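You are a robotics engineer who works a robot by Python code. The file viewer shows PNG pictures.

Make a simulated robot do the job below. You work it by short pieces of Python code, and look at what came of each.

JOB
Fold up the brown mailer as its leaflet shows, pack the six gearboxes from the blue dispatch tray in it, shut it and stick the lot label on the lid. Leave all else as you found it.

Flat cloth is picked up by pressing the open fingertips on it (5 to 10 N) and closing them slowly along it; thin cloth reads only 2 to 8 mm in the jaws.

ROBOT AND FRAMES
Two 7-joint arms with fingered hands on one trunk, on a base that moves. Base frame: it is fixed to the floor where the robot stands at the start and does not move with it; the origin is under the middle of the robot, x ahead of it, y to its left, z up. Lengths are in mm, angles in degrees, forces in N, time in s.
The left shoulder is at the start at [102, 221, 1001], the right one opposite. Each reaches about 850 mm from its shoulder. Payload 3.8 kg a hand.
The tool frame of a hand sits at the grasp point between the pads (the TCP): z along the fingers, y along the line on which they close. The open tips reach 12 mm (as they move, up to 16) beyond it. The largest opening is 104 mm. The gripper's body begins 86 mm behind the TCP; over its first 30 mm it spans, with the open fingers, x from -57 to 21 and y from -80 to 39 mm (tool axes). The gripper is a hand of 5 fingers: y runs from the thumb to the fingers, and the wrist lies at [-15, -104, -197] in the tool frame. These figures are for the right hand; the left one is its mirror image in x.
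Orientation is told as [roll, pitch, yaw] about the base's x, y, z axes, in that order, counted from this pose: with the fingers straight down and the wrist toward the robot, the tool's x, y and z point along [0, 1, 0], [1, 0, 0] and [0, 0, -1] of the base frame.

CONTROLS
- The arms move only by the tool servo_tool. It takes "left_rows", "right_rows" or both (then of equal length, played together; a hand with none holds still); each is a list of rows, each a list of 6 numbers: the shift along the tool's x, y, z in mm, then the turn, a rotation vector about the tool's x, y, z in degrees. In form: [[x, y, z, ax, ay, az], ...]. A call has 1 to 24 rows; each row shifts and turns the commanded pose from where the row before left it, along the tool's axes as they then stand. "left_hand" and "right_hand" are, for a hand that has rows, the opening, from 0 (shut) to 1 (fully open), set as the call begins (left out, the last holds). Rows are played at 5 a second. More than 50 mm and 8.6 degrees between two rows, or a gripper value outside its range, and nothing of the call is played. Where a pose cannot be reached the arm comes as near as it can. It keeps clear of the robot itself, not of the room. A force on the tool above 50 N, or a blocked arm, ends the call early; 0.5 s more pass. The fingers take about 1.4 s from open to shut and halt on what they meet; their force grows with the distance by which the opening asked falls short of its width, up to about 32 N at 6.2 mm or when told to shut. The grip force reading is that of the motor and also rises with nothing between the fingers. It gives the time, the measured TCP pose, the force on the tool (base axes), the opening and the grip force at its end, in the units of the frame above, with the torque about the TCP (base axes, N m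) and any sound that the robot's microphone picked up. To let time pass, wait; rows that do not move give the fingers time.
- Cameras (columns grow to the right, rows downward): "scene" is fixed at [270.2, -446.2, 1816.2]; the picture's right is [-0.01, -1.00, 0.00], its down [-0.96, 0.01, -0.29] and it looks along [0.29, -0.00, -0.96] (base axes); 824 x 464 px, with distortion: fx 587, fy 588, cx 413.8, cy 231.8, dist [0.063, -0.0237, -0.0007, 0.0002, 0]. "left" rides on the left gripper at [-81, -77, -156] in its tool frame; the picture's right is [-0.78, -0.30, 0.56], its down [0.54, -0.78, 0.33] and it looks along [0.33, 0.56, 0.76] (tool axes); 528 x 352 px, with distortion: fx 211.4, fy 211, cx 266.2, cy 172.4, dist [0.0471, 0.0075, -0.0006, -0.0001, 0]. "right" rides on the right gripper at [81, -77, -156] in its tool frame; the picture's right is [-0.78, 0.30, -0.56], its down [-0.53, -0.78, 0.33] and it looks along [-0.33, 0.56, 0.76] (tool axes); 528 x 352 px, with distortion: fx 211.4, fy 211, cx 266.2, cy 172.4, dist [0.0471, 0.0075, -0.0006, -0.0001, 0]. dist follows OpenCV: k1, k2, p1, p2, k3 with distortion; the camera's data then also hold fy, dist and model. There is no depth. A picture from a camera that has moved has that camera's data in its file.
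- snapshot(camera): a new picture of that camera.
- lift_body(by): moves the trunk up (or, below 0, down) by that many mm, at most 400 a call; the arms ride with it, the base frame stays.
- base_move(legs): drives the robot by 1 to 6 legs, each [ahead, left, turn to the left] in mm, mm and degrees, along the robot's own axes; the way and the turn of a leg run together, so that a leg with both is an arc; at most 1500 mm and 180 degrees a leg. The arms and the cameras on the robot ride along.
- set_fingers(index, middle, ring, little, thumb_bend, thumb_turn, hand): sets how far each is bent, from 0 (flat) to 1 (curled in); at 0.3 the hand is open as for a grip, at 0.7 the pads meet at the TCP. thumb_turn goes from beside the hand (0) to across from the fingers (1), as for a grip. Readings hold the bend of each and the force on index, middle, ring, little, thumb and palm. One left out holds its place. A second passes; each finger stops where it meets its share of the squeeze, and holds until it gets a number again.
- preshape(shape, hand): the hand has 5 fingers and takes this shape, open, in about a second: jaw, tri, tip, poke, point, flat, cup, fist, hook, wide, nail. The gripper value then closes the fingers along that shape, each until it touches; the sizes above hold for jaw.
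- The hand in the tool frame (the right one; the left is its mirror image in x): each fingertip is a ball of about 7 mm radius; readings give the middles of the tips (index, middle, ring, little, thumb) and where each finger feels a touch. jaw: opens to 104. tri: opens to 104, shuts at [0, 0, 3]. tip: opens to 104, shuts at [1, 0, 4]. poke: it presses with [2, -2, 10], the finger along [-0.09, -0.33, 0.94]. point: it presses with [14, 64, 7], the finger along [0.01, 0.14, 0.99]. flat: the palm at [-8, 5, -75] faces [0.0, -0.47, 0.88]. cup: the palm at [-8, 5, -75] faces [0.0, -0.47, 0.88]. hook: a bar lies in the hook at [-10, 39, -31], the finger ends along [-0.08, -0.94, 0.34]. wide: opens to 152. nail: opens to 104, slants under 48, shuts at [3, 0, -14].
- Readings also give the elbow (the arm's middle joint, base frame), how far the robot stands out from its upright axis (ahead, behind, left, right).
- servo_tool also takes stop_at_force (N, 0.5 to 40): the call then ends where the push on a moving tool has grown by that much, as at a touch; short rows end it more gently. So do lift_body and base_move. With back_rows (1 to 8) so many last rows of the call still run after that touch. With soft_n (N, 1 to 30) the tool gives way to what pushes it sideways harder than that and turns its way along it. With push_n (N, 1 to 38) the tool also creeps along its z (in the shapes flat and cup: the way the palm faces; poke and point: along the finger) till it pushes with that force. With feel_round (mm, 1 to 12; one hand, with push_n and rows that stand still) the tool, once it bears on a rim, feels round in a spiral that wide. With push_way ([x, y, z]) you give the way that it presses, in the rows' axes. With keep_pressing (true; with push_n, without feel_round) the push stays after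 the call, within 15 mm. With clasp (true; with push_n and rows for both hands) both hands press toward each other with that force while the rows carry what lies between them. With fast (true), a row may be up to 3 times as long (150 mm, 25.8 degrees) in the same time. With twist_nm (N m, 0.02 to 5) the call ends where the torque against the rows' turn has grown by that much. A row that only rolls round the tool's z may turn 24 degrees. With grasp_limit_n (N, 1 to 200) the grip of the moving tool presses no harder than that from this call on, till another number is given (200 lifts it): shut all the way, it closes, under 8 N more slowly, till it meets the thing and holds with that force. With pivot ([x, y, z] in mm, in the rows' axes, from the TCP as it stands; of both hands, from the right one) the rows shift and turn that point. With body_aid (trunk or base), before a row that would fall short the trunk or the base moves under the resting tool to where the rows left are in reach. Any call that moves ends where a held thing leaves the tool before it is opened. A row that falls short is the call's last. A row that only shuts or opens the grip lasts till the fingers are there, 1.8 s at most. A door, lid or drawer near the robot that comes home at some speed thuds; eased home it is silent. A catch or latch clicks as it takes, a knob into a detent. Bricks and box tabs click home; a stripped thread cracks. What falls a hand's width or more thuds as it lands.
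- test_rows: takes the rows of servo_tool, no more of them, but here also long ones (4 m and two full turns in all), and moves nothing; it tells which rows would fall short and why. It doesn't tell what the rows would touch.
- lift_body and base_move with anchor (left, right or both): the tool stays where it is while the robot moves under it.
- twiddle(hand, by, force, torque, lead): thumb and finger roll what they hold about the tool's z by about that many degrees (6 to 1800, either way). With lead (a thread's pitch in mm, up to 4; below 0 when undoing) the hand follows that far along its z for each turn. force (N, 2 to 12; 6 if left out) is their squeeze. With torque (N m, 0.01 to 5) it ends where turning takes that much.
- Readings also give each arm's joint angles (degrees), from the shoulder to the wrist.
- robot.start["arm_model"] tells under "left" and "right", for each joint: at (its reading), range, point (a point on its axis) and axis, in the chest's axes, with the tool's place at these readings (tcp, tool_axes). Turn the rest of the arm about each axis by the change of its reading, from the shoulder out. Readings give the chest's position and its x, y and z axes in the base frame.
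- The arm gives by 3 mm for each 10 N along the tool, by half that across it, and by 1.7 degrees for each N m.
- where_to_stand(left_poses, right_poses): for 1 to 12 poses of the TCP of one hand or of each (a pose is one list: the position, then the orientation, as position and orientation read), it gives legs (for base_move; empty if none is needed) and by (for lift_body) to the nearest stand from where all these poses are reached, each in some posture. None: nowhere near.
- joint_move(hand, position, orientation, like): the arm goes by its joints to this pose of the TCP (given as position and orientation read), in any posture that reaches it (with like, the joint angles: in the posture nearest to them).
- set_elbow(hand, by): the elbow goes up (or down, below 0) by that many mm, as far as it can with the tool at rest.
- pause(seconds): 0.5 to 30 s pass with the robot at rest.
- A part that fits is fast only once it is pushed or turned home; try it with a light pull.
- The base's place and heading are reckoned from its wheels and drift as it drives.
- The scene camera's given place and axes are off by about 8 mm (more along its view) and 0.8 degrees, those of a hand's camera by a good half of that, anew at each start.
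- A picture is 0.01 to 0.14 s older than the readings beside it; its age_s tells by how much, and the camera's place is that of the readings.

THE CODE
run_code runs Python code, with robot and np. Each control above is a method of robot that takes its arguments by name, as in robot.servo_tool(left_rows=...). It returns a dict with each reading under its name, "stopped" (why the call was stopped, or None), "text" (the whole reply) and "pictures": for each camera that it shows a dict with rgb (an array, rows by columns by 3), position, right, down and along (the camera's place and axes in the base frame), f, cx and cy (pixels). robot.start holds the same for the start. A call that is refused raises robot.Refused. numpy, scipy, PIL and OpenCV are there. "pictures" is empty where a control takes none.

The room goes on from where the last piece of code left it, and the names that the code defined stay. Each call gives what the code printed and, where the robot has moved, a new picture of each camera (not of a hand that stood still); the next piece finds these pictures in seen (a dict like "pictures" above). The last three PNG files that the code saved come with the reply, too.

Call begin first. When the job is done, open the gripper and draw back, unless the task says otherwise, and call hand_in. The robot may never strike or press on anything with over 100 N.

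Request:
begin()

```text
The code runs in /workdir/runs/start0.
time_s: 0.0
left_position: [585.6, -49.3, 1036.2]
left_orientation: [0.0, -0.1, 0.1]
left_force: [0.5, 0.7, -0.9]
left_torque: [0.0, 0.02, 0.01]
left_width: 103.5
left_gripper_force: 0.1
left_shape: jaw
left_bend: [0.3, 0.3, 0.3, 0.3, 0.3, 0.97]
left_finger forces: [0.1, 0.0, 0.1, 0.0, 0.0, 0.0]
left_fingertips: [[-5.7, 57.8, 2.0], [11.6, 59.4, 3.9], [28.0, 60.2, 0.1], [43.2, 57.0, -18.3], [-0.5, -58.7, 1.6]]
left_joint angles: [108.8, 0.0, -47.4, 79.9, 40.4, -115.2, 53.2]
left_elbow: [393.1, 198.5, 1023.5]
right_position: [335.2, -396.0, 1012.6]
right_orientation: [0.0, 0.1, 0.1]
right_force: [-0.3, 0.4, 0.0]
right_torque: [0.02, 0.04, -0.03]
right_width: 103.6
right_gripper_force: 0.0
right_shape: jaw
right_bend: [0.3, 0.3, 0.3, 0.3, 0.3, 0.97]
right_finger forces: [0.0, 0.0, 0.0, 0.0, 0.1, 0.1]
right_fingertips: [[5.7, 57.9, 2.9], [-11.5, 59.5, 4.1], [-28.1, 59.5, 0.6], [-42.9, 56.7, -18.8], [0.3, -58.7, 1.5]]
right_joint angles: [83.6, 141.5, -34.4, 131.6, 128.3, -66.0, 5.2]
right_elbow: [-84.6, -415.0, 1118.0]
trunk travel left (down, up): [-100.0, 356.0]
robot x, y, heading: [-4.3, -1.0, -0.2]
stands out: [662.0, 316.0, 290.0, 484.0]
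chest position: [64.1, 0.7, 1013.3]
chest axes: [[0.9459, 0.0, -0.3245], [0.0, 1.0, 0.0001], [0.3245, -0.0001, 0.9459]]
at 0 s; pictures: scene, right, left
```

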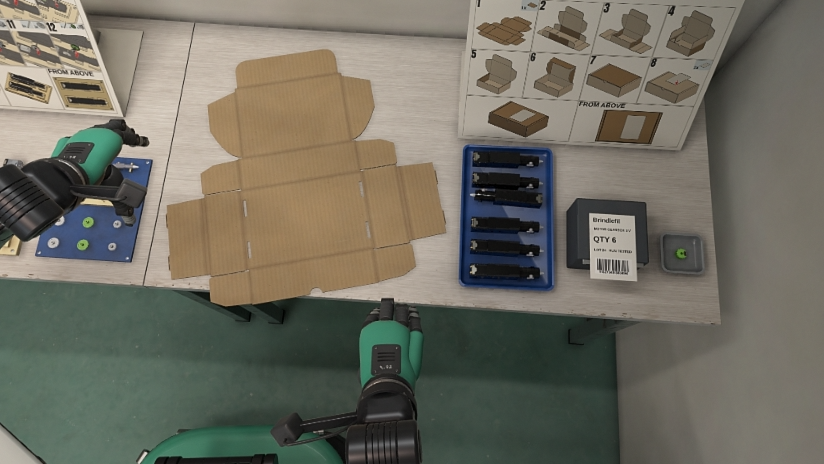

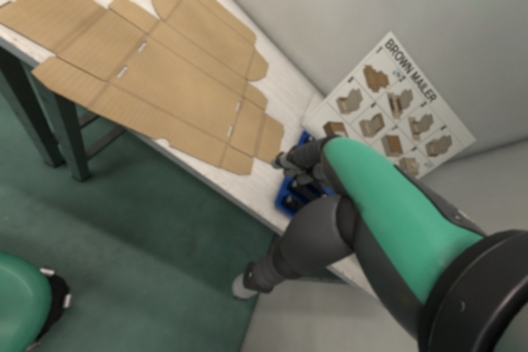

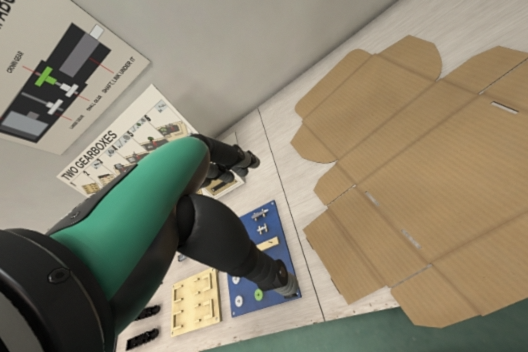

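```python
from PIL import Image
import cv2, os
print(robot.start.keys())
p=robot.start['pictures']
for k,v in p.items():
    print(k,{a:(b if a!='rgb' else b.shape) for a,b in v.items()})
def crop(rgb,box,s,name):
    im=Image.fromarray(rgb).crop(box); im=im.resize((int(im.width*s),int(im.height*s)),Image.LANCZOS); im.save(name)
crop(p['scene']['rgb'],(450,0,750,160),5,'leaf.png')
crop(p['scene']['rgb'],(150,30,460,320),4,'box.png')
crop(p['scene']['rgb'],(440,130,730,310),5,'tray.png')
print(robot.start['arm_model'])
```

```text
dict_keys(['stopped', 'text', 'time_s', 'left_position', 'left_orientation', 'left_force', 'left_torque', 'left_width', 'left_gripper_force', 'left_shape', 'left_bend', 'left_finger forces', 'left_fingertips', 'left_joint angles', 'left_elbow', 'right_position', 'right_orientation', 'right_force', 'right_torque', 'right_width', 'right_gripper_force', 'right_shape', 'right_bend', 'right_finger forces', 'right_fingertips', 'right_joint angles', 'right_elbow', 'trunk travel left (down, up)', 'robot x, y, heading', 'stands out', 'chest position', 'chest axes', 'pictures', 'arm_model'])
scene {'position': array([ 270.2, -446.2, 1816.2]), 'right': array([-0.0129, -0.9999,  0.    ]), 'down': array([-0.9566,  0.0124, -0.2912]), 'along': array([ 0.2912, -0.0038, -0.9567]), 'f': 587.0, 'cx': 413.8, 'cy': 231.8, 'fy': 588.0, 'dist': array([ 0.063 , -0.0237, -0.0007,  0.0002,  0.    ]), 'model': 'radial', 'age_s': 0.106, 'rgb': (464, 824, 3)}
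right {'position': array([ 257.7, -314.9, 1168.2]), 'right': array([ 0.2957, -0.7763,  0.5567]), 'down': array([-0.7762, -0.5349, -0.3336]), 'along': array([ 0.5569, -0.3334, -0.7608]), 'f': 211.4, 'cx': 266.2, 'cy': 172.4, 'fy': 211.0, 'dist': array([ 0.0471,  0.0075, -0.0006, -0.0001,  0.    ]), 'model': 'radial', 'age_s': 0.1, 'rgb': (352, 528, 3)}
left {'position': array([ 507.7, -130.6, 1193.3]), 'right': array([-0.2956, -0.7761, -0.557 ]), 'down': array([-0.7781,  0.5338, -0.3309]), 'along': array([ 0.5542,  0.3356, -0.7617]), 'f': 211.4, 'cx': 266.2, 'cy': 172.4, 'fy': 211.0, 'dist': array([ 0.0471,  0.0075, -0.0006, -0.0001,  0.    ]), 'model': 'radial', 'age_s': 0.119, 'rgb': (352, 528, 3)}
{'left': {'at': [108.76, 0.01, -47.42, 79.86, 40.4, -115.15, 53.21], 'range': [[-66.0, 170.0], [-23.0, 147.0], [-147.0, 147.0], [2.0, 144.0], [-164.0, 164.0], [-115.0, 115.0], [-172.0, 172.0]], 'point': [[39.7, 152.2, 0.2], [39.7, 221.2, 0.2], [122.6, 221.2, 28.4], [309.7, 199.5, 113.1], [333.4, 127.3, 191.3], [322.8, -34.4, 344.6], [368.4, -34.3, 313.8]], 'axis': [[0.0, -1.0, 0.0001], [-0.3219, 0.0001, 0.9468], [-0.9468, -0.0002, -0.3219], [0.2371, -0.6767, -0.697], [0.0475, 0.7247, -0.6874], [-0.4482, -0.5995, -0.6631], [-0.8282, -0.0006, 0.5604]], 'slides': [False, False, False, False, False, False, False], 'tcp': [485.6, -49.3, 191.9], 'tool_axes': [[-0.001, 1.0, -0.0004], [0.946, 0.0011, 0.3242], [0.3242, 0.0, -0.946]]}, 'right': {'at': [83.59, 141.52, -34.39, 131.59, 128.31, -66.02, 5.17], 'range': [[-66.0, 170.0], [-23.0, 147.0], [-147.0, 147.0], [2.0, 144.0], [-164.0, 164.0], [-115.0, 115.0], [-172.0, 172.0]], 'point': [[39.6, -152.0, 0.2], [39.6, -221.0, 0.2], [-28.5, -275.5, 7.8], [-174.5, -415.7, 48.8], [-94.2, -429.6, 121.3], [94.5, -411.2, 238.6], [140.1, -411.2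, 207.8]], 'axis': [[0.0, -1.0, 0.0001], [-0.1114, -0.0001, -0.9938], [-0.778, -0.6221, 0.0872], [-0.4473, 0.6461, 0.6184], [0.8463, 0.0823, 0.5263], [0.0504, -0.9959, 0.0747], [0.8285, -0.0001, -0.56]], 'slides': [False, False, False, False, False, False, False], 'tcp': [257.3, -396.2, 86.0], 'tool_axes': [[0.0001, 1.0, -0.0001], [0.9458, 0.0, 0.3246], [0.3246, -0.0001, -0.9458]]}}
at 0 s; pictures: leaf.png, box.png, tray.png
```

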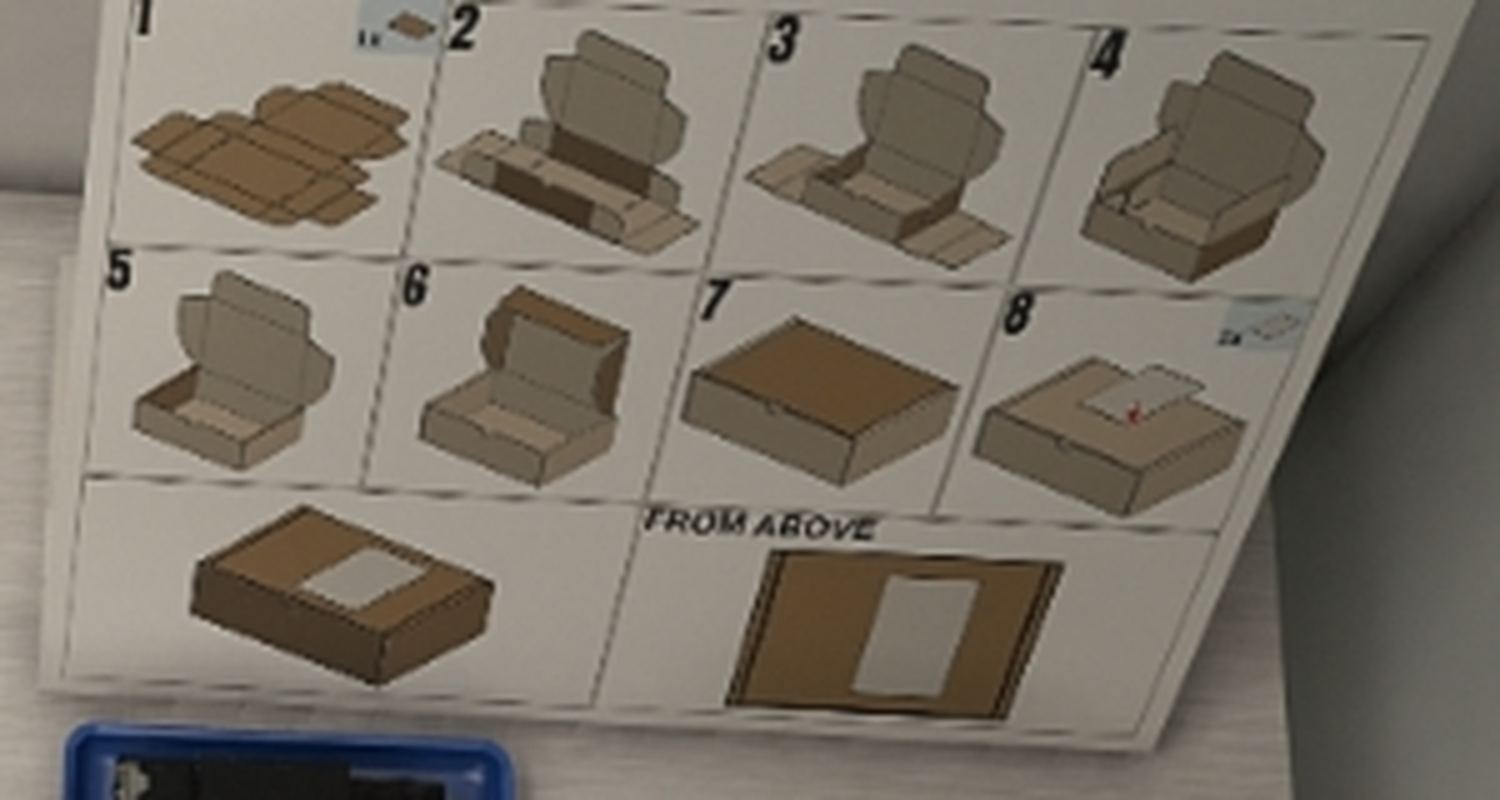

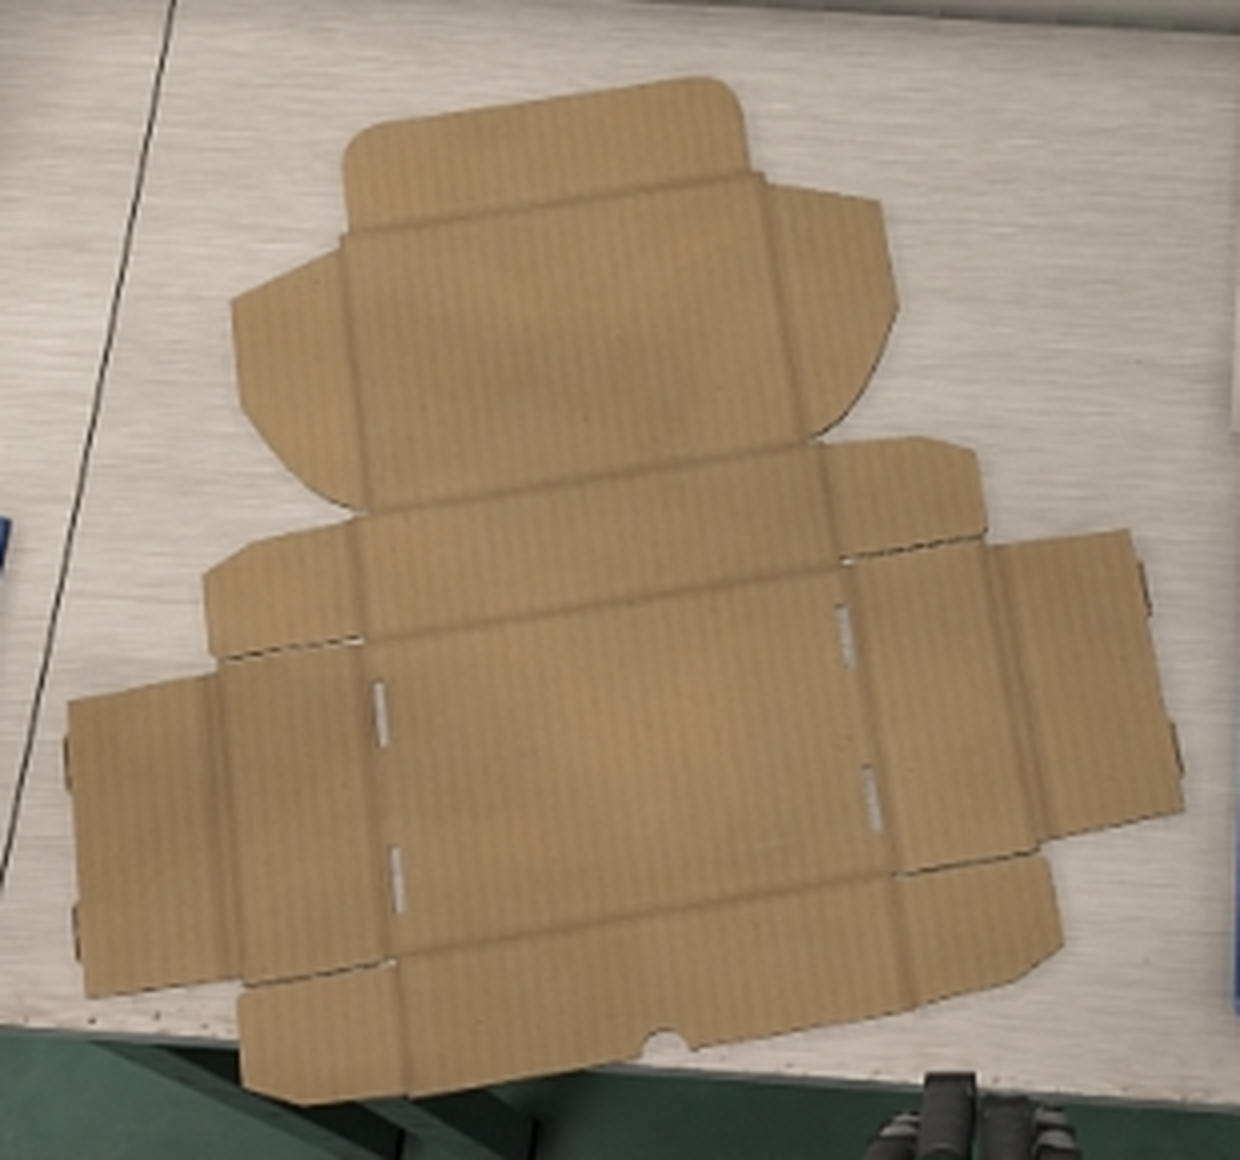

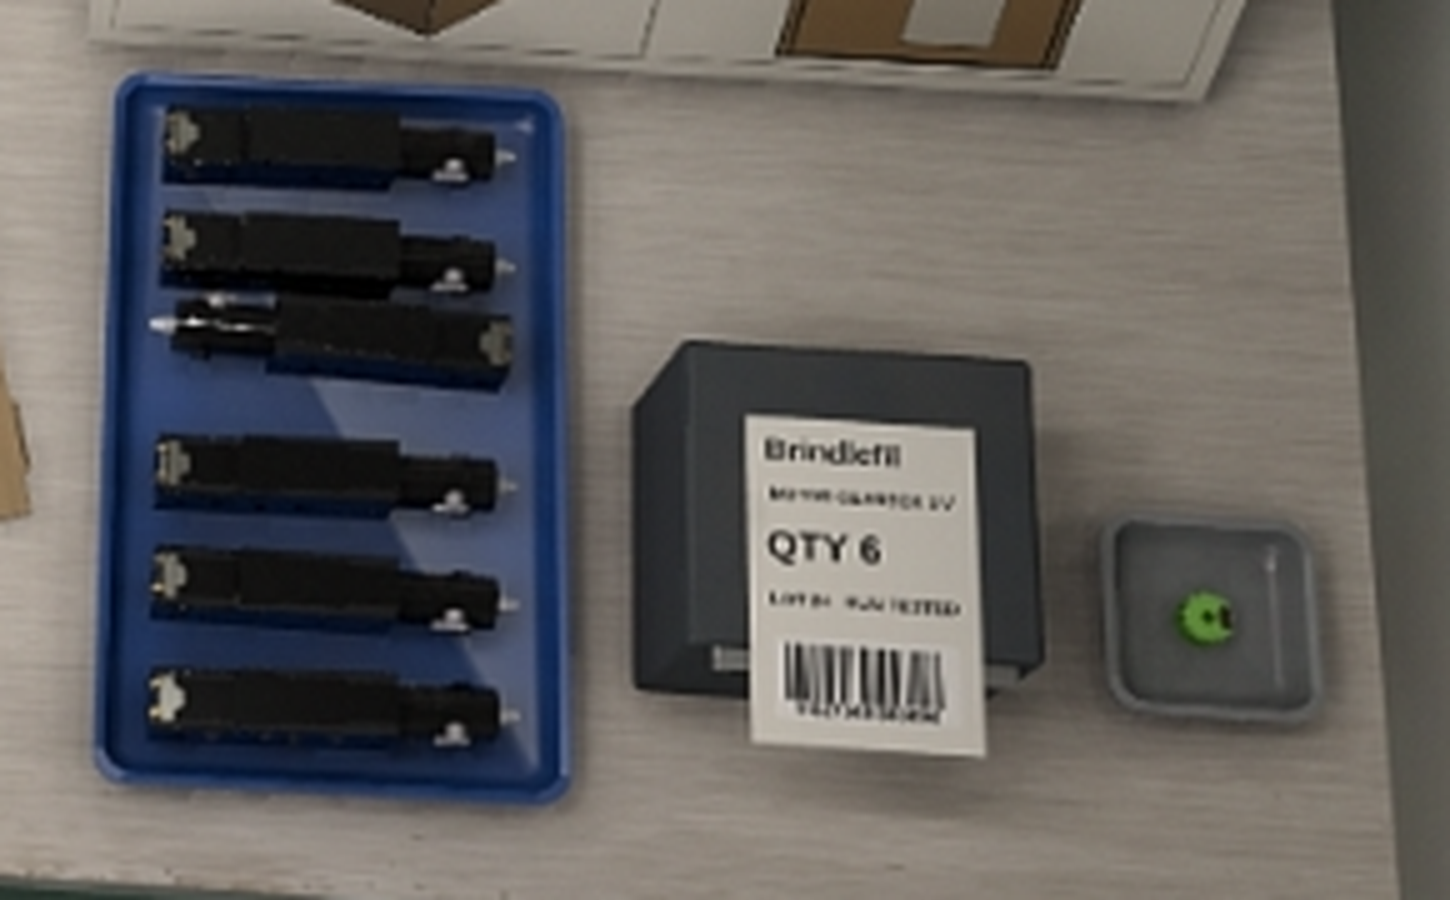

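```python
from scipy.spatial.transform import Rotation as Rot
np.set_printoptions(precision=1,suppress=True,linewidth=150)
def Kmat(c): return np.array([[c['f'],0,c['cx']],[0,c['fy'],c['cy']],[0,0,1.]])
def Rc(c): return np.stack([c['right'],c['down'],c['along']],1)
def ray(c,u,v):
    n=cv2.undistortPoints(np.array([[[u,v]]],float),Kmat(c),np.array(c['dist'],float))[0,0]
    d=Rc(c)@np.array([n[0],n[1],1.]); return np.array(c['position'],float),d/np.linalg.norm(d)
def onz(c,u,v,z):
    o,d=ray(c,u,v); return o+d*(z-o[2])/d[2]
def proj(c,P):
    P=np.atleast_2d(np.array(P,float)); q=(P-c['position'])@Rc(c)
    uv,_=cv2.projectPoints(q,np.zeros(3),np.zeros(3),Kmat(c),np.array(c['dist'],float)); return uv[:,0]
def tri(obs):
    A=np.zeros((3,3));b=np.zeros(3);rs=[]
    for c,u,v in obs:
        o,d=ray(c,u,v);M=np.eye(3)-np.outer(d,d);A+=M;b+=M@o;rs.append((o,M))
    X=np.linalg.solve(A,b); return X,[round(float(np.linalg.norm(M@(X-o))),1) for o,M in rs]
def gridcrop(rgb,box,s,name,step=20):
    im=Image.fromarray(rgb).crop(box); im=im.resize((int(im.width*s),int(im.height*s)),Image.LANCZOS)
    a=np.array(im)
    for x in range((box[0]//step+1)*step,box[2],step):
        X=int((x-box[0]+.5)*s); cv2.line(a,(X,0),(X,8),(255,0,0),1); cv2.putText(a,str(x),(X-12,20),0,0.4,(255,0,0),1)
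    for y in range((box[1]//step+1)*step,box[3],step):
        Y=int((y-box[1]+.5)*s); cv2.line(a,(0,Y),(8,Y),(255,0,0),1); cv2.putText(a,str(y),(10,Y+4),0,0.4,(255,0,0),1)
    Image.fromarray(a).save(name)
P0=robot.start['pictures']
crop(P0['left']['rgb'],(264,0,528,352),4,'l.png')
crop(P0['right']['rgb'],(0,0,320,220),4,'r.png')
crop(P0['right']['rgb'],(300,20,490,200),6,'r2.png')
```

```text
at 0 s; pictures: l.png, r.png, r2.png
```

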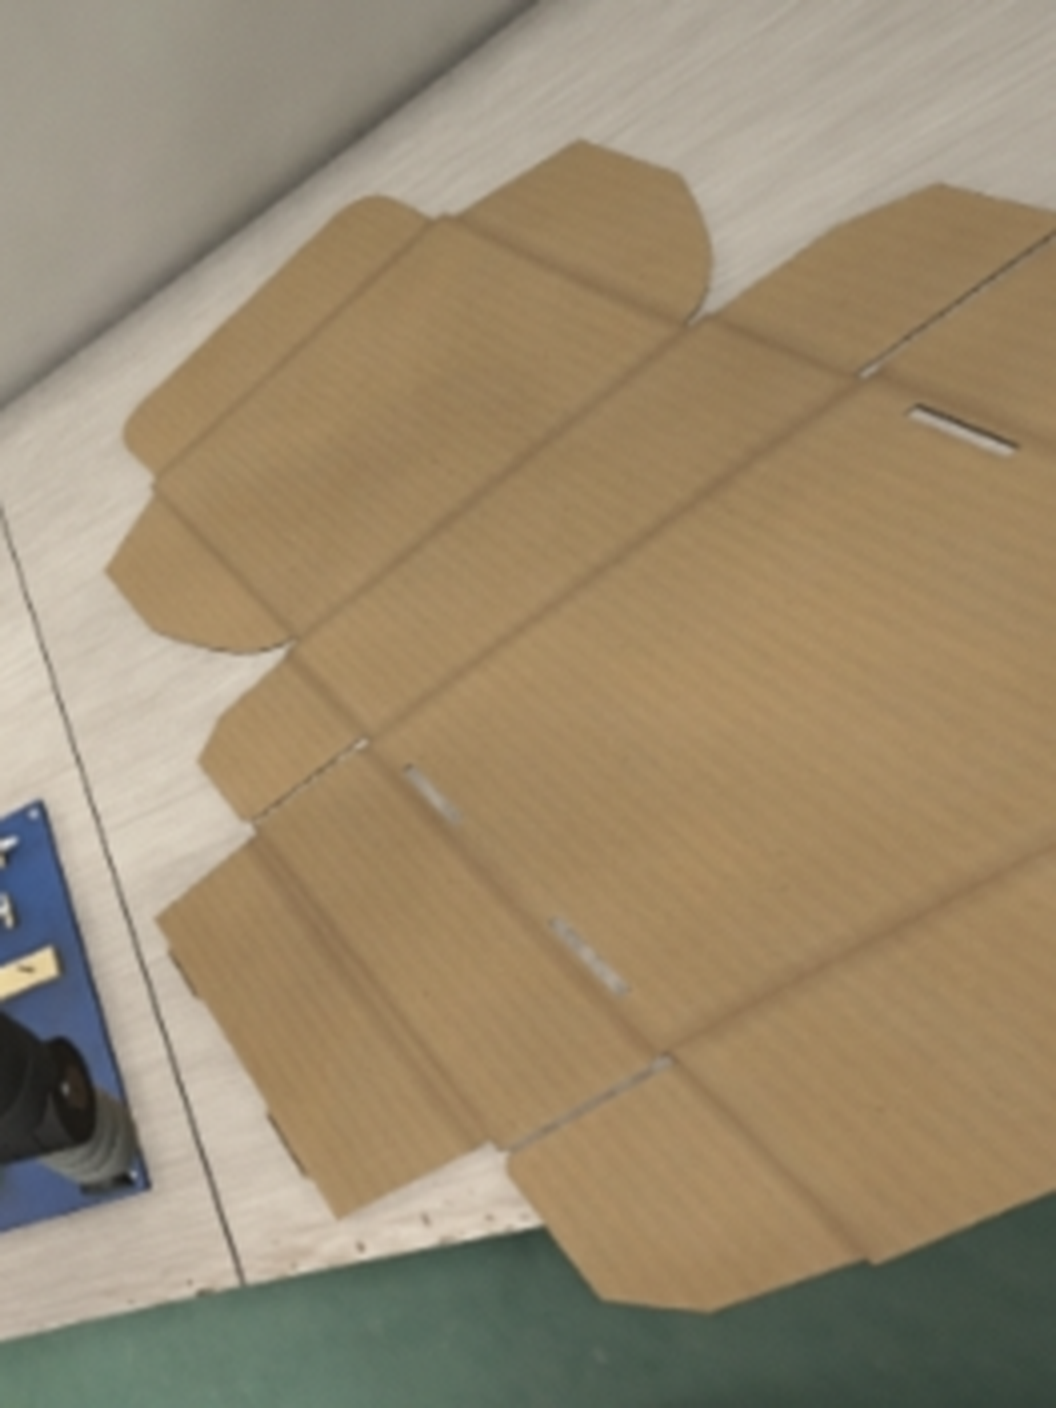

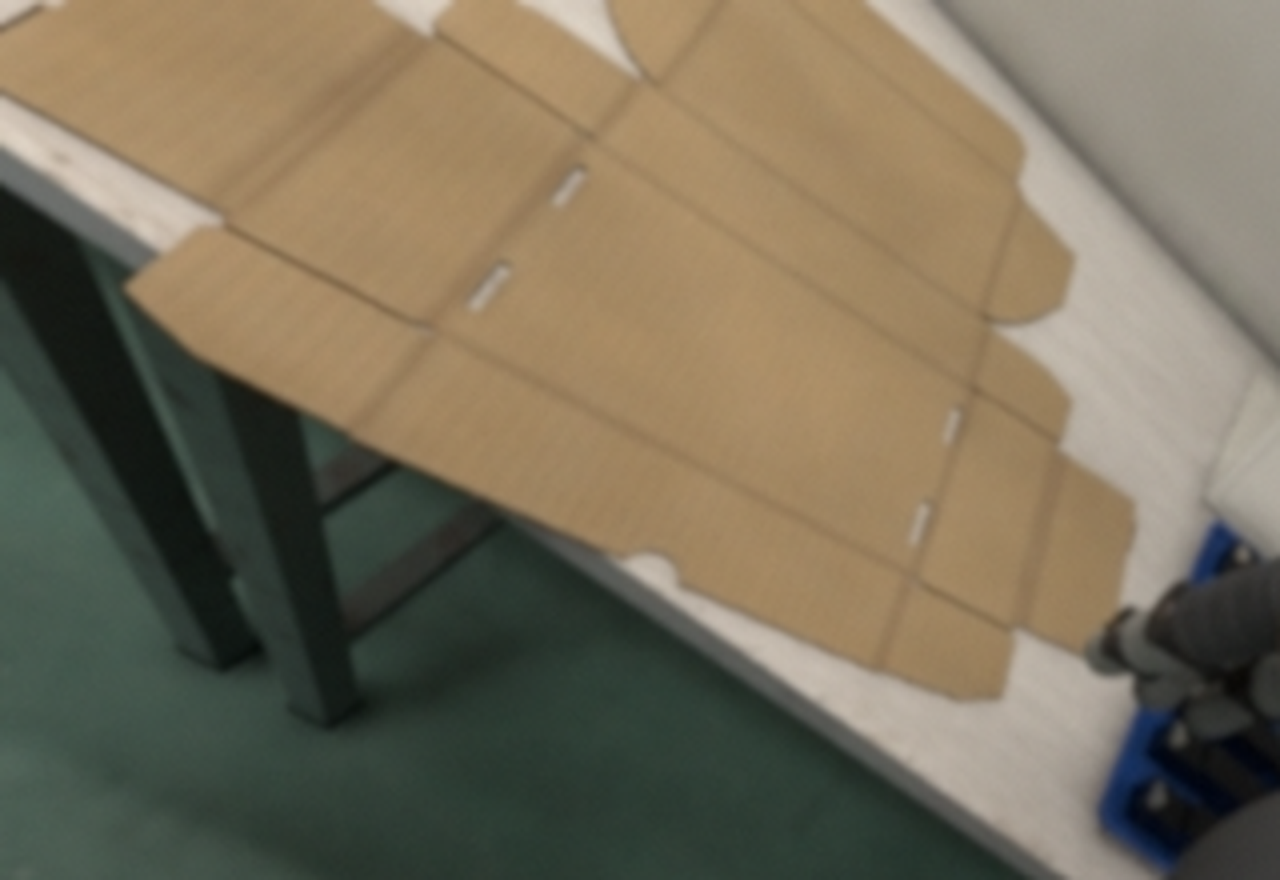

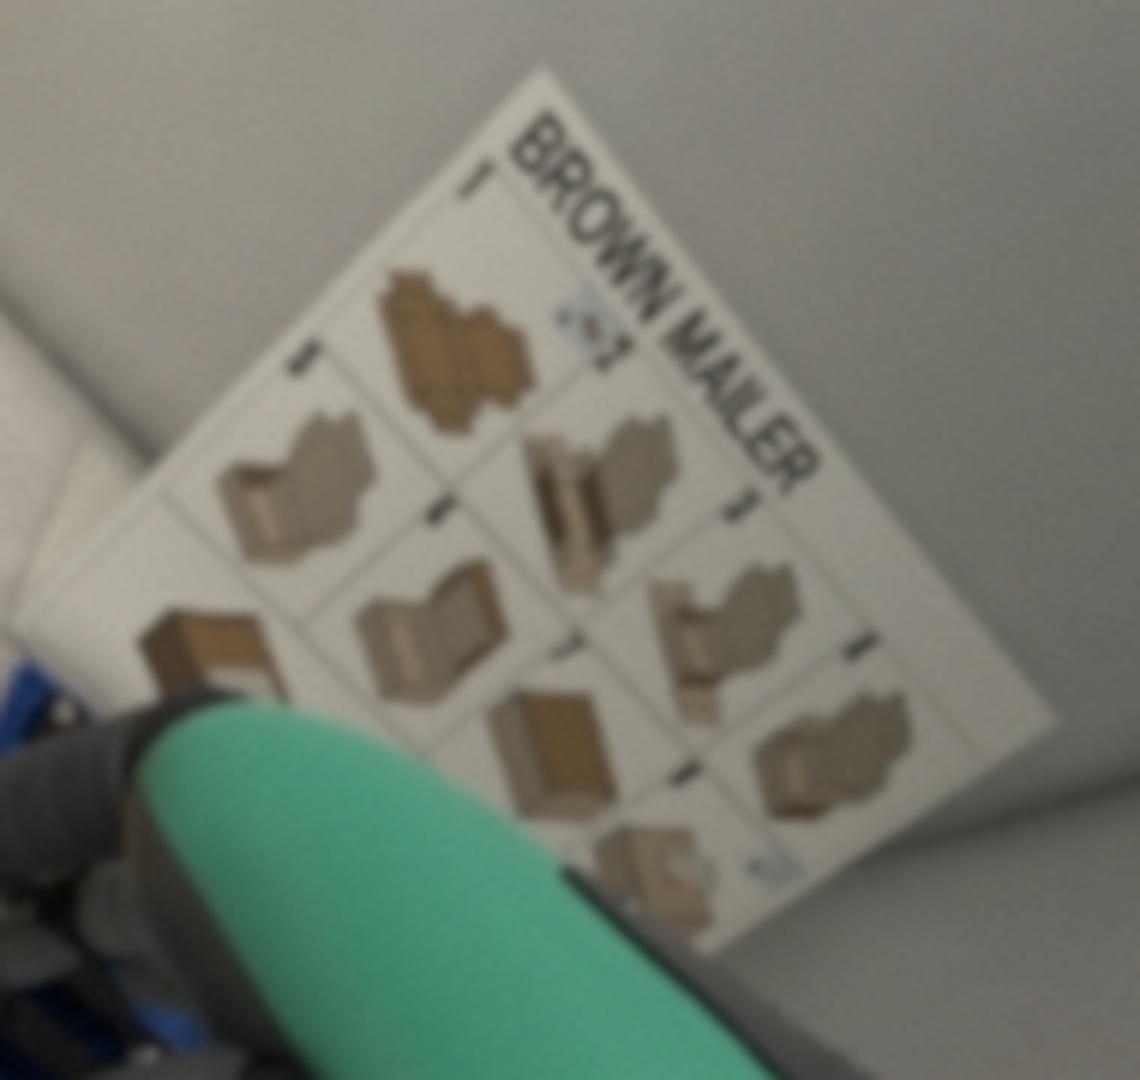

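```python
def S(x,y): return (150+x/4-.375,30+y/4-.375)
def L(x,y): return (264+x/4-.375,y/4-.375)
def R_(x,y): return (x/4-.375,y/4-.375)
sc,lc,rc=P0['scene'],P0['left'],P0['right']
pts={'slotBL':(S(380,714),L(433,793),R_(568,187)),'slotFL':(S(397,880),L(589,957),R_(489,286)),'slotBR':(S(845,636),L(963,432),R_(953,425)),'slotFR':(S(872,798),None,R_(919,523)),
'dustR':(S(880,201),L(582,140),R_(1075,258)),'earFL':(S(242,1087),L(603,1298),R_(126,290))}
for k,(a,b,c) in pts.items():
    o=[(cam,*q) for cam,q in ((sc,a),(lc,b),(rc,c)) if q]
    print(k,tri(o), tri(o[1:]) if len(o)==3 else '', tri(o[:2]))
```

```text
slotBL (array([ 637.7, -127. ,  764.1]), [5.9, 5.0, 2.3]) (array([ 633. , -125.7,  769.5]), [1.8, 1.8]) (array([ 644.3, -124.7,  742.1]), [4.4, 4.4])
slotFL (array([ 553.9, -140.8,  767.7]), [7.4, 6.8, 1.4]) (array([ 549.7, -138.9,  771.9]), [2.8, 2.8]) (array([ 555.3, -140.4,  758.9]), [6.9, 6.9])
slotBR (array([ 671.7, -349.1,  768.3]), [4.6, 6.1, 1.7]) (array([ 665.1, -346.3,  774.2]), [3.0, 3.0]) (array([ 672.8, -350.1,  763. ]), [5.2, 5.2])
slotFR (array([ 598.5, -363.1,  759.2]), [0.4, 0.4])  (array([ 598.5, -363.1,  759.2]), [0.4, 0.4])
dustR (array([ 908.1, -364.6,  766.6]), [2.4, 3.5, 2.0]) (array([ 898.7, -361.7,  772.9]), [1.1, 1.1]) (array([ 910.6, -366.1,  762.2]), [2.6, 2.6])
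earFL (array([457.4, -79.3, 771.3]), [8.6, 7.1, 1.7]) (array([454.4, -76.1, 771.1]), [2.9, 2.9]) (array([458.1, -81.3, 778.7]), [7.7, 7.7])
at 0 s; pictures: none, as the robot has not moved
```

```python
ZT=765
def topview(c,z,x0,x1,y0,y1,s,name,step=50,marks=()):
    xs=np.arange(x1,x0,-1/s); ys=np.arange(y1,y0,-1/s)
    X,Y=np.meshgrid(xs,ys,indexing='ij'); P=np.stack([X.ravel(),Y.ravel(),np.full(X.size,z)],1).astype(float)
    q=(P-c['position'])@Rc(c); a=q[:,0]/q[:,2]; b=q[:,1]/q[:,2]; k1,k2,p1,p2,k3=c['dist']; r2=a*a+b*b
    f=1+k1*r2+k2*r2*r2; u=(a*f+2*p1*a*b+p2*(r2+2*a*a))*c['f']+c['cx']; v=(b*f+p1*(r2+2*b*b)+2*p2*a*b)*c['fy']+c['cy']
    u[q[:,2]<=0]=-10
    im=cv2.remap(c['rgb'],u.reshape(X.shape).astype(np.float32),v.reshape(X.shape).astype(np.float32),cv2.INTER_CUBIC)
    ov=im.copy()
    for x in range(int(np.ceil(x0/step))*step,x1,step):
        r=int(round((x1-x)*s)); cv2.line(ov,(0,r),(im.shape[1],r),(0,255,255),1)
    for y in range(int(np.ceil(y0/step))*step,y1,step):
        r=int(round((y1-y)*s)); cv2.line(ov,(r,0),(r,im.shape[0]),(0,255,255),1)
    im=cv2.addWeighted(ov,.25,im,.75,0)
    for x in range(int(np.ceil(x0/step))*step,x1,step):
        cv2.putText(im,str(x),(2,int((x1-x)*s)-2),0,0.45,(255,0,0),1)
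    for y in range(int(np.ceil(y0/step))*step,y1,step):
        cv2.putText(im,str(y),(int((y1-y)*s)+2,12),0,0.45,(255,0,0),1)
    for m in marks: cv2.circle(im,(int((y1-m[1])*s),int((x1-m[0])*s)),3,(255,0,0),-1)
    if name: Image.fromarray(im).save(name)
    return im
topview(sc,ZT,400,1050,-1050,100,1.5,'top.png');
for k,q in {'baseBL':(362,640),'baseBR':(848,562),'baseFL':(393,962),'baseFR':(897,876),'frontL':(408,1098),'frontR':(917,1005),'backL':(358,517),'backR':(820,441),'lidL':(342,236),'lidR':(763,174),'sideLF':(87,998),'sideLB':(69,703),'sideRF':(1185,810),'sideRB':(1130,530),'rollLB':(219,672),'rollLF':(243,977),'earFL':(242,1087),'earFL0':(238,992),'tuck':(540,100),'dustL':(232,300),'dustL2':(243,406),'dustR':(880,201),'dustR2':(898,305)}.items():
    print(k,onz(sc,*S(*q),ZT))
```

```text
baseBL [ 678.1 -121.   765. ]
baseBR [ 715.7 -351.2  765. ]
baseFL [ 521.  -146.4  765. ]
baseFR [ 558.5 -375.9  765. ]
frontL [ 458.4 -157.5  765. ]
frontR [ 497.5 -385.4  765. ]
backL [ 741.5 -114.7  765. ]
backR [ 779.7 -336.8  765. ]
lidL [893.7 -96.6 765. ]
lidR [ 927.6 -305.9  765. ]
sideLF [506.3 -10.6 765. ]
sideLB [647.8  12.7 765. ]
sideRF [ 588.8 -510.4  765. ]
sideRB [ 730.7 -487.7  765. ]
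rollLB [662.6 -55.3 765. ]
rollLF [515.  -79.3 765. ]
earFL [464.6 -83.4 765. ]
earFL0 [508.  -77.7 765. ]
tuck [ 970.9 -191.5  765. ]
dustL [858.4 -45.1 765. ]
dustL2 [800.7 -55.1 765. ]
dustR [ 911.7 -365.2  765. ]
dustR2 [ 853.3 -374.6  765. ]
at 0 s; pictures: top.png
```

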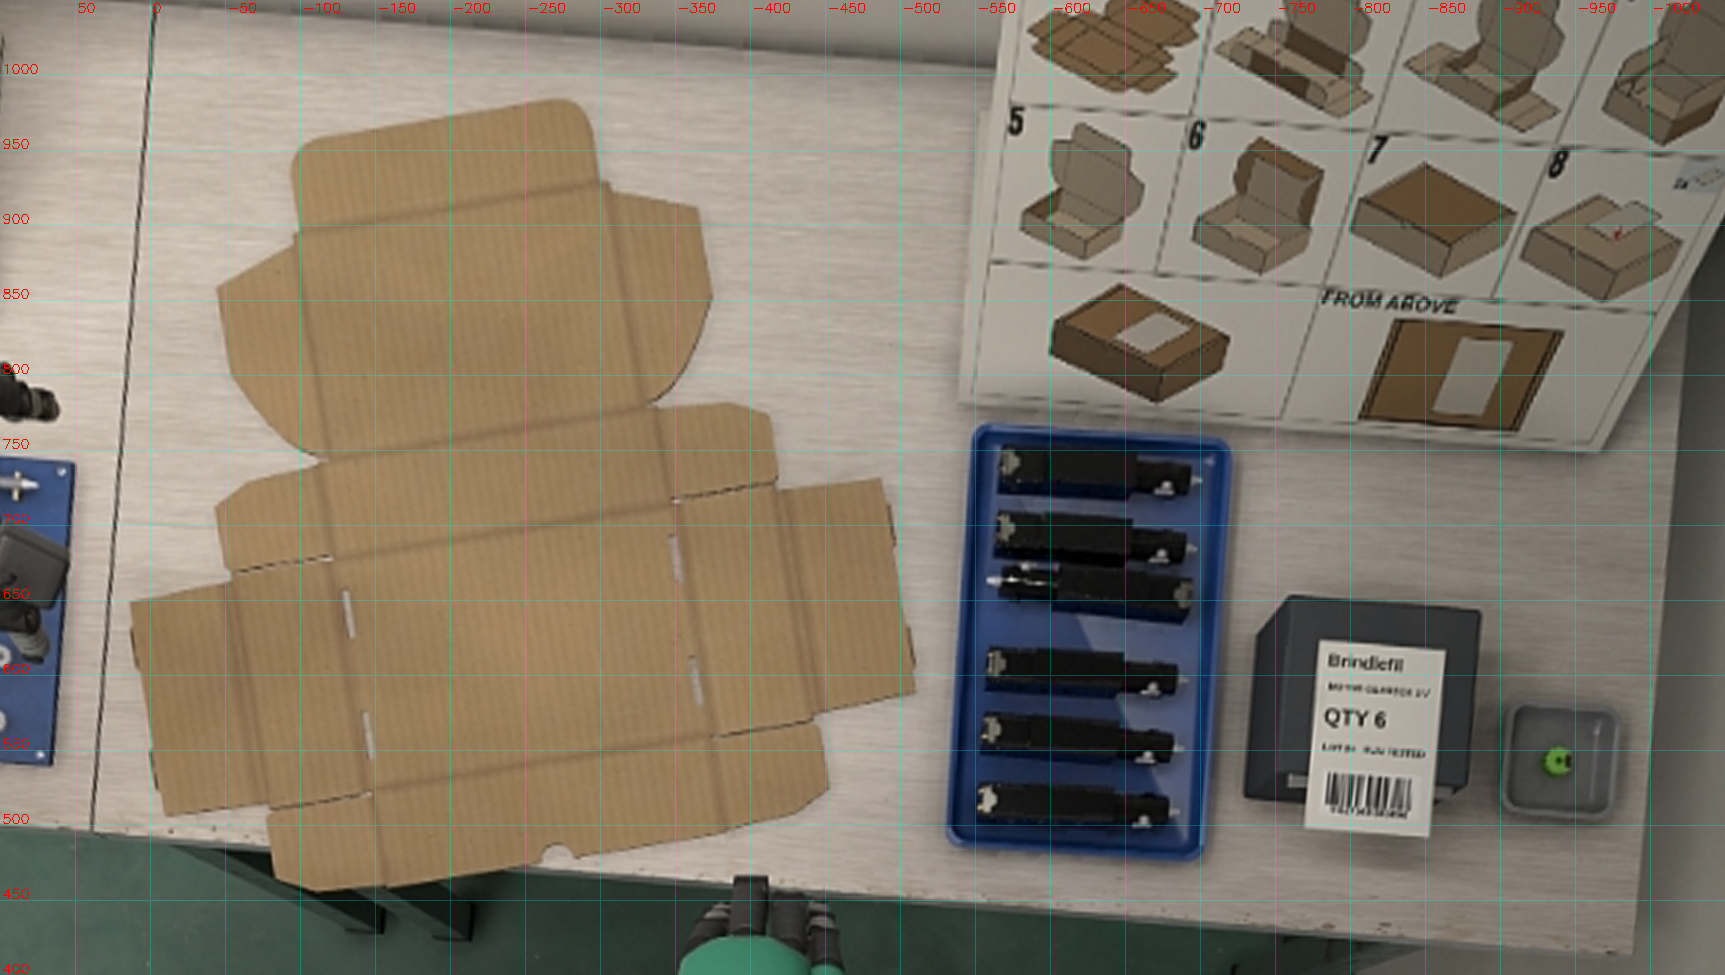

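```python
R0=np.array([[0,1,0],[1,0,0],[0,0,-1.]]).T
def ori2R(o): return Rot.from_euler('xyz',o,degrees=True).as_matrix()@R0
def R2ori(R): return Rot.from_matrix(R@R0.T).as_euler('xyz',degrees=True)
ST={k:v for k,v in robot.start.items()}
LOG=[]
def upd(r):
    for k,v in r.items():
        if k!='pictures': ST[k]=v
    if r.get('stopped'): print('STOPPED:',r['stopped'])
    for line in r.get('text','').split('\n'):
        if any(w in line.lower() for w in ('sound','heard','click','thud','short','microphone')): print('TXT:',line)
    return r
def pose(h): return np.array(ST[h+'_position'],float),ori2R(ST[h+'_orientation'])
def show(*hs):
    for h in hs or ('left','right'):
        print(h,'p',np.array(ST[h+'_position']),'o',np.array(ST[h+'_orientation']),'F',np.array(ST[h+'_force']),'w',ST[h+'_width'],'ff',ST[h+'_finger forces'],'q',np.round(ST[h+'_joint angles']).astype(int).tolist())
def mkrows(p,R,way,step=30,astep=7,n=None):
    rows=[]
    for (p1,R1) in way:
        p1=np.array(p1,float); rv=Rot.from_matrix(R.T@R1).as_rotvec()
        k=n or max(1,int(np.ceil(max(np.linalg.norm(p1-p)/step,np.degrees(np.linalg.norm(rv))/astep)-1e-6)))
        dp=(p1-p)/k; dR=Rot.from_rotvec(rv/k).as_matrix()
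        for i in range(k):
            rows.append([*(R.T@dp),*np.degrees(rv/k)]); R=R@dR
        p=p1
    return [[float(x) for x in r] for r in rows]
for y in (0,):
  for fl in [ (600,-250),(960,-200),(560,-10),(660,-500)]:
    print(fl,robot.where_to_stand(left_poses=[[fl[0],fl[1],775,0,0,0]],right_poses=[[600,-300,775,0,0,0]])['text'])
print(robot.where_to_stand(left_poses=[[600,-250,775,0,0,0],[600,-20,775,0,0,0],[900,-100,775,0,0,0],[700,-200,980,0,0,0]],right_poses=[[600,-250,775,0,0,0],[900,-300,775,0,0,0],[730,-620,775,0,0,0],[500,-620,775,0,0,0]]))
for q in [(245,318),(280,320),(578,342)]: print(onz(sc,*q,0))
for z in (200,300,400): print(onz(sc,230,428,z))
```

```text
(600, -250) legs: [[75.0, -75.0, 0.0]]
by: 0.0
(960, -200) legs: [[225.0, -225.0, 0.0], [0.0, 0.0, -15.0]]
by: 0.0
(560, -10) legs: []
by: 0.0
(660, -500) legs: [[225.0, -300.0, 0.0]]
by: 0.0
{'stopped': None, 'text': 'legs: [[225.0, -150.0, 0.0]]\nby: 100.0', 'legs': [[225.0, -150.0, 0.0]], 'by': 100.0, 'pictures': {}}
[552.7  69.8   0. ]
[544.7 -37.6   0. ]
[ 466.8 -948.     0. ]
[238.6  29.6 200. ]
[240.6   0.1 300. ]
[242.5 -29.3 400. ]
at 0 s; pictures: scene
```

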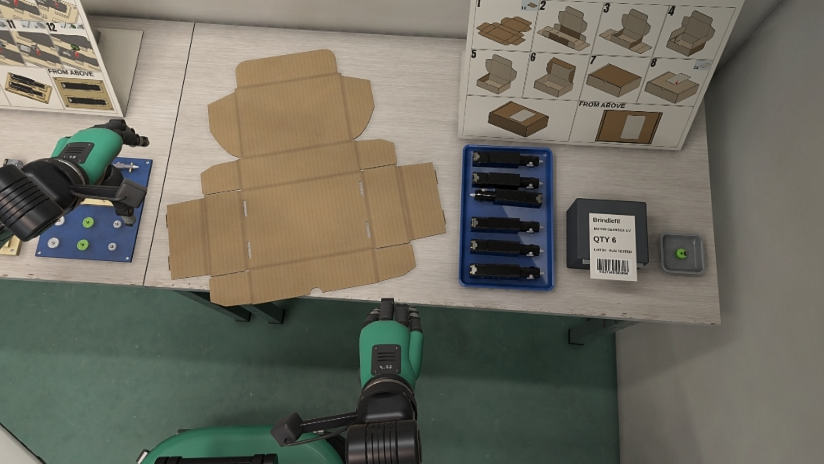

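```python
r=upd(robot.lift_body(by=100)); print(r['text'])
r=upd(robot.base_move(legs=[[120,-260,0]])); print(r['text'])
```

```text
time_s: 1.8
left_position: [586.9, -50.0, 1135.6]
left_orientation: [0.0, 0.3, 0.1]
left_force: [-0.8, -0.4, 0.7]
left_torque: [-0.01, 0.04, -0.01]
left_width: 103.5
left_gripper_force: 0.0
left_shape: jaw
left_bend: [0.3, 0.3, 0.3, 0.3, 0.3, 0.97]
left_finger forces: [0.1, 0.0, 0.0, 0.1, 0.0, 0.0]
left_fingertips: [[-5.7, 57.8, 2.0], [11.6, 59.4, 3.9], [28.0, 60.2, 0.1], [43.2, 57.0, -18.3], [-0.5, -58.7, 1.6]]
left_joint angles: [93.4, -7.7, -37.4, 71.2, 23.4, -112.3, 41.5]
left_elbow: [348.4, 163.9, 1107.6]
right_position: [336.5, -396.5, 1108.9]
right_orientation: [0.1, 0.2, 0.0]
right_force: [0.5, -1.4, 0.4]
right_torque: [-0.03, 0.02, 0.02]
right_width: 103.6
right_gripper_force: 0.1
right_shape: jaw
right_bend: [0.3, 0.3, 0.3, 0.3, 0.3, 0.97]
right_finger forces: [0.0, 0.0, 0.0, 0.0, 0.0, 0.0]
right_fingertips: [[5.7, 57.9, 2.9], [-11.5, 59.5, 4.1], [-28.1, 59.5, 0.6], [-42.9, 56.7, -18.8], [0.3, -58.7, 1.5]]
right_joint angles: [77.7, 125.0, -36.9, 129.5, 113.2, -71.2, 15.7]
right_elbow: [-70.6, -470.6, 1198.4]
trunk travel left (down, up): [-200.0, 256.0]
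robot x, y, heading: [-4.3, -1.0, -0.2]
stands out: [663.0, 316.0, 290.0, 544.0]
chest position: [21.7, -1.7, 1124.9]
chest axes: [[0.9847, 0.0001, -0.1741], [0.0, 1.0, 0.0002], [0.1741, -0.0002, 0.9847]]
time_s: 4.2
left_position: [708.0, -310.2, 1136.0]
left_orientation: [0.1, 0.2, 0.0]
left_force: [0.0, -0.3, -0.6]
left_torque: [-0.01, 0.03, -0.01]
left_width: 103.5
left_gripper_force: 0.1
left_shape: jaw
left_bend: [0.3, 0.3, 0.3, 0.3, 0.3, 0.97]
left_finger forces: [0.0, 0.0, 0.1, 0.0, 0.0, 0.1]
left_fingertips: [[-5.7, 57.8, 2.0], [11.6, 59.4, 3.9], [28.0, 60.2, 0.1], [43.2, 57.0, -18.3], [-0.5, -58.7, 1.6]]
left_joint angles: [93.5, -7.7, -37.3, 71.1, 23.4, -112.4, 41.5]
left_elbow: [468.4, -94.7, 1106.0]
right_position: [456.5, -656.7, 1111.6]
right_orientation: [0.2, 0.1, -0.1]
right_force: [0.6, -0.6, 0.1]
right_torque: [0.02, 0.02, -0.02]
right_width: 103.6
right_gripper_force: 0.1
right_shape: jaw
right_bend: [0.3, 0.3, 0.3, 0.3, 0.3, 0.97]
right_finger forces: [0.1, 0.0, 0.0, 0.0, 0.0, 0.0]
right_fingertips: [[5.7, 57.9, 2.9], [-11.5, 59.5, 4.1], [-28.1, 59.5, 0.6], [-42.9, 56.7, -18.8], [0.3, -58.7, 1.5]]
right_joint angles: [77.8, 125.0, -36.8, 129.5, 113.3, -71.2, 15.7]
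right_elbow: [46.4, -728.4, 1197.2]
trunk travel left (down, up): [-199.0, 257.0]
robot x, y, heading: [120.5, -257.3, 0.2]
stands out: [663.0, 378.0, 360.0, 544.0]
chest position: [142.9, -259.1, 1125.1]
chest axes: [[0.9848, -0.0017, -0.1739], [0.0019, 1.0, 0.0012], [0.1739, -0.0015, 0.9848]]
at 4 s; pictures: scene, right, left
```

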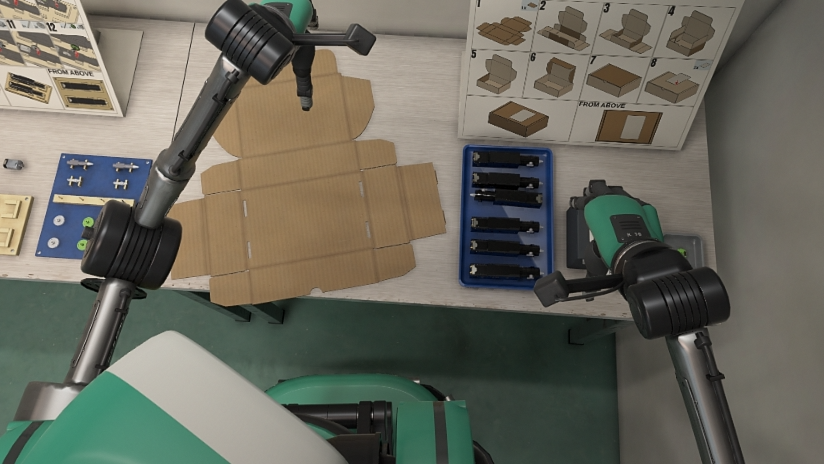

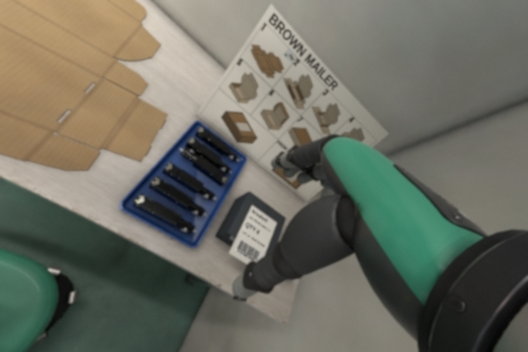

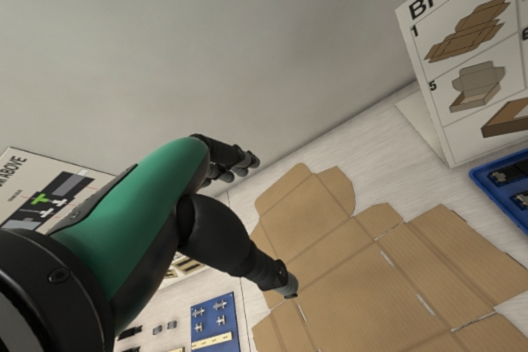

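```python
from scipy.optimize import least_squares
AM=robot.start['arm_model']
def fk(h,q,chest=None,full=False):
    m=AM[h]; Rt=np.eye(3); t=np.zeros(3); pts=[]
    for i in range(7):
        a=np.array(m['axis'][i]); a=a/np.linalg.norm(a); p=np.array(m['point'][i])
        pts.append(Rt@p+t)
        Ri=Rot.from_rotvec(a*np.radians(q[i]-m['at'][i])).as_matrix()
        t=t+Rt@(p-Ri@p); Rt=Rt@Ri
    cp,cR=chest or (np.array(ST['chest position']),np.array(ST['chest axes']).T)
    P=cp+cR@(Rt@np.array(m['tcp'])+t); R=cR@Rt@np.array(m['tool_axes']).T
    if full: return P,R,[cp+cR@x for x in pts]
    return P,R
for h in ('left','right'):
    P,R=fk(h,ST[h+'_joint angles']); print(P,R2ori(R),ST[h+'_position'])
def ik(h,p,R,q0=None,chest=None):
    m=AM[h]; lo,hi=np.array(m['range']).T; q0=np.clip(np.array(q0 if q0 is not None else ST[h+'_joint angles'],float),lo+1,hi-1)
    def f(q):
        P,Rq=fk(h,q,chest); return np.r_[P-p,np.degrees(Rot.from_matrix(Rq@R.T).as_rotvec())*3,(q-q0)*0.01]
    s=least_squares(f,q0,bounds=(lo+.5,hi-.5),max_nfev=60); e=s.fun
    return s.x,np.linalg.norm(e[:3]),np.linalg.norm(e[3:6])/3
def W(p,o): return (np.array(p,float),ori2R(o) if np.ndim(o)==1 else np.array(o))
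def go(left=None,right=None,step=30,astep=7,test=False,tail=0,quiet=False,**kw):
    rows={}
    for h,way in (('left',left),('right',right)):
        if way is not None:
            if isinstance(way,tuple): way=[way]
            rows[h]=mkrows(*pose(h),way,step,astep)+[[0.]*6]*tail
    n=max(len(v) for v in rows.values())
    for h in rows: rows[h]+= [[0.]*6]*(n-len(rows[h]))
    r=None
    for i in range(0,n,24):
        a={h+'_rows':v[i:i+24] for h,v in rows.items()}
        if test:
            r=robot.test_rows(**a); print(r['text']); return r
        r=upd(robot.servo_tool(**a,**kw))
        if r['stopped']: break
    if not quiet:
        show(*rows.keys())
        for h,way in (('left',left),('right',right)):
            if way is not None:
                w=way if isinstance(way,tuple) else way[-1]; p,R=pose(h)
                e=np.linalg.norm(p-w[0]); ea=np.degrees(Rot.from_matrix(R.T@w[1]).magnitude())
                if e>3 or ea>2: print('  off target',h,p-w[0],round(ea,1))
    return r
def snap(c): return robot.snapshot(camera=c)['pictures'][c]
CAL=[]
def calshot(cams=('left','right')):
    for c in cams:
        pic=snap(c); CAL.append((c,pic,pose(c)))
calshot()
go(left=W([600,-60,1000],[0,0,0]),right=W([560,-480,1000],[0,0,0]),test=True)
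```

```text
[ 708.5 -309.3 1137. ] [0.  0.2 0. ] [708.0, -310.2, 1136.0]
[ 457.3 -655.9 1111.4] [ 0.2  0.  -0.1] [456.5, -656.7, 1111.6]
every row is in reach
left fingertips at the last pose, as now bent (base frame): [[657.0, -65.0, 998.0], [658.0, -48.0, 997.0], [659.0, -31.0, 1001.0], [656.0, -16.0, 1020.0], [540.0, -59.0, 999.0]]
right fingertips at the last pose, as now bent (base frame): [[617.0, -473.0, 996.0], [618.0, -490.0, 995.0], [618.0, -507.0, 1000.0], [616.0, -522.0, 1019.0], [500.0, -479.0, 997.0]]
at 4 s; pictures: scene
```

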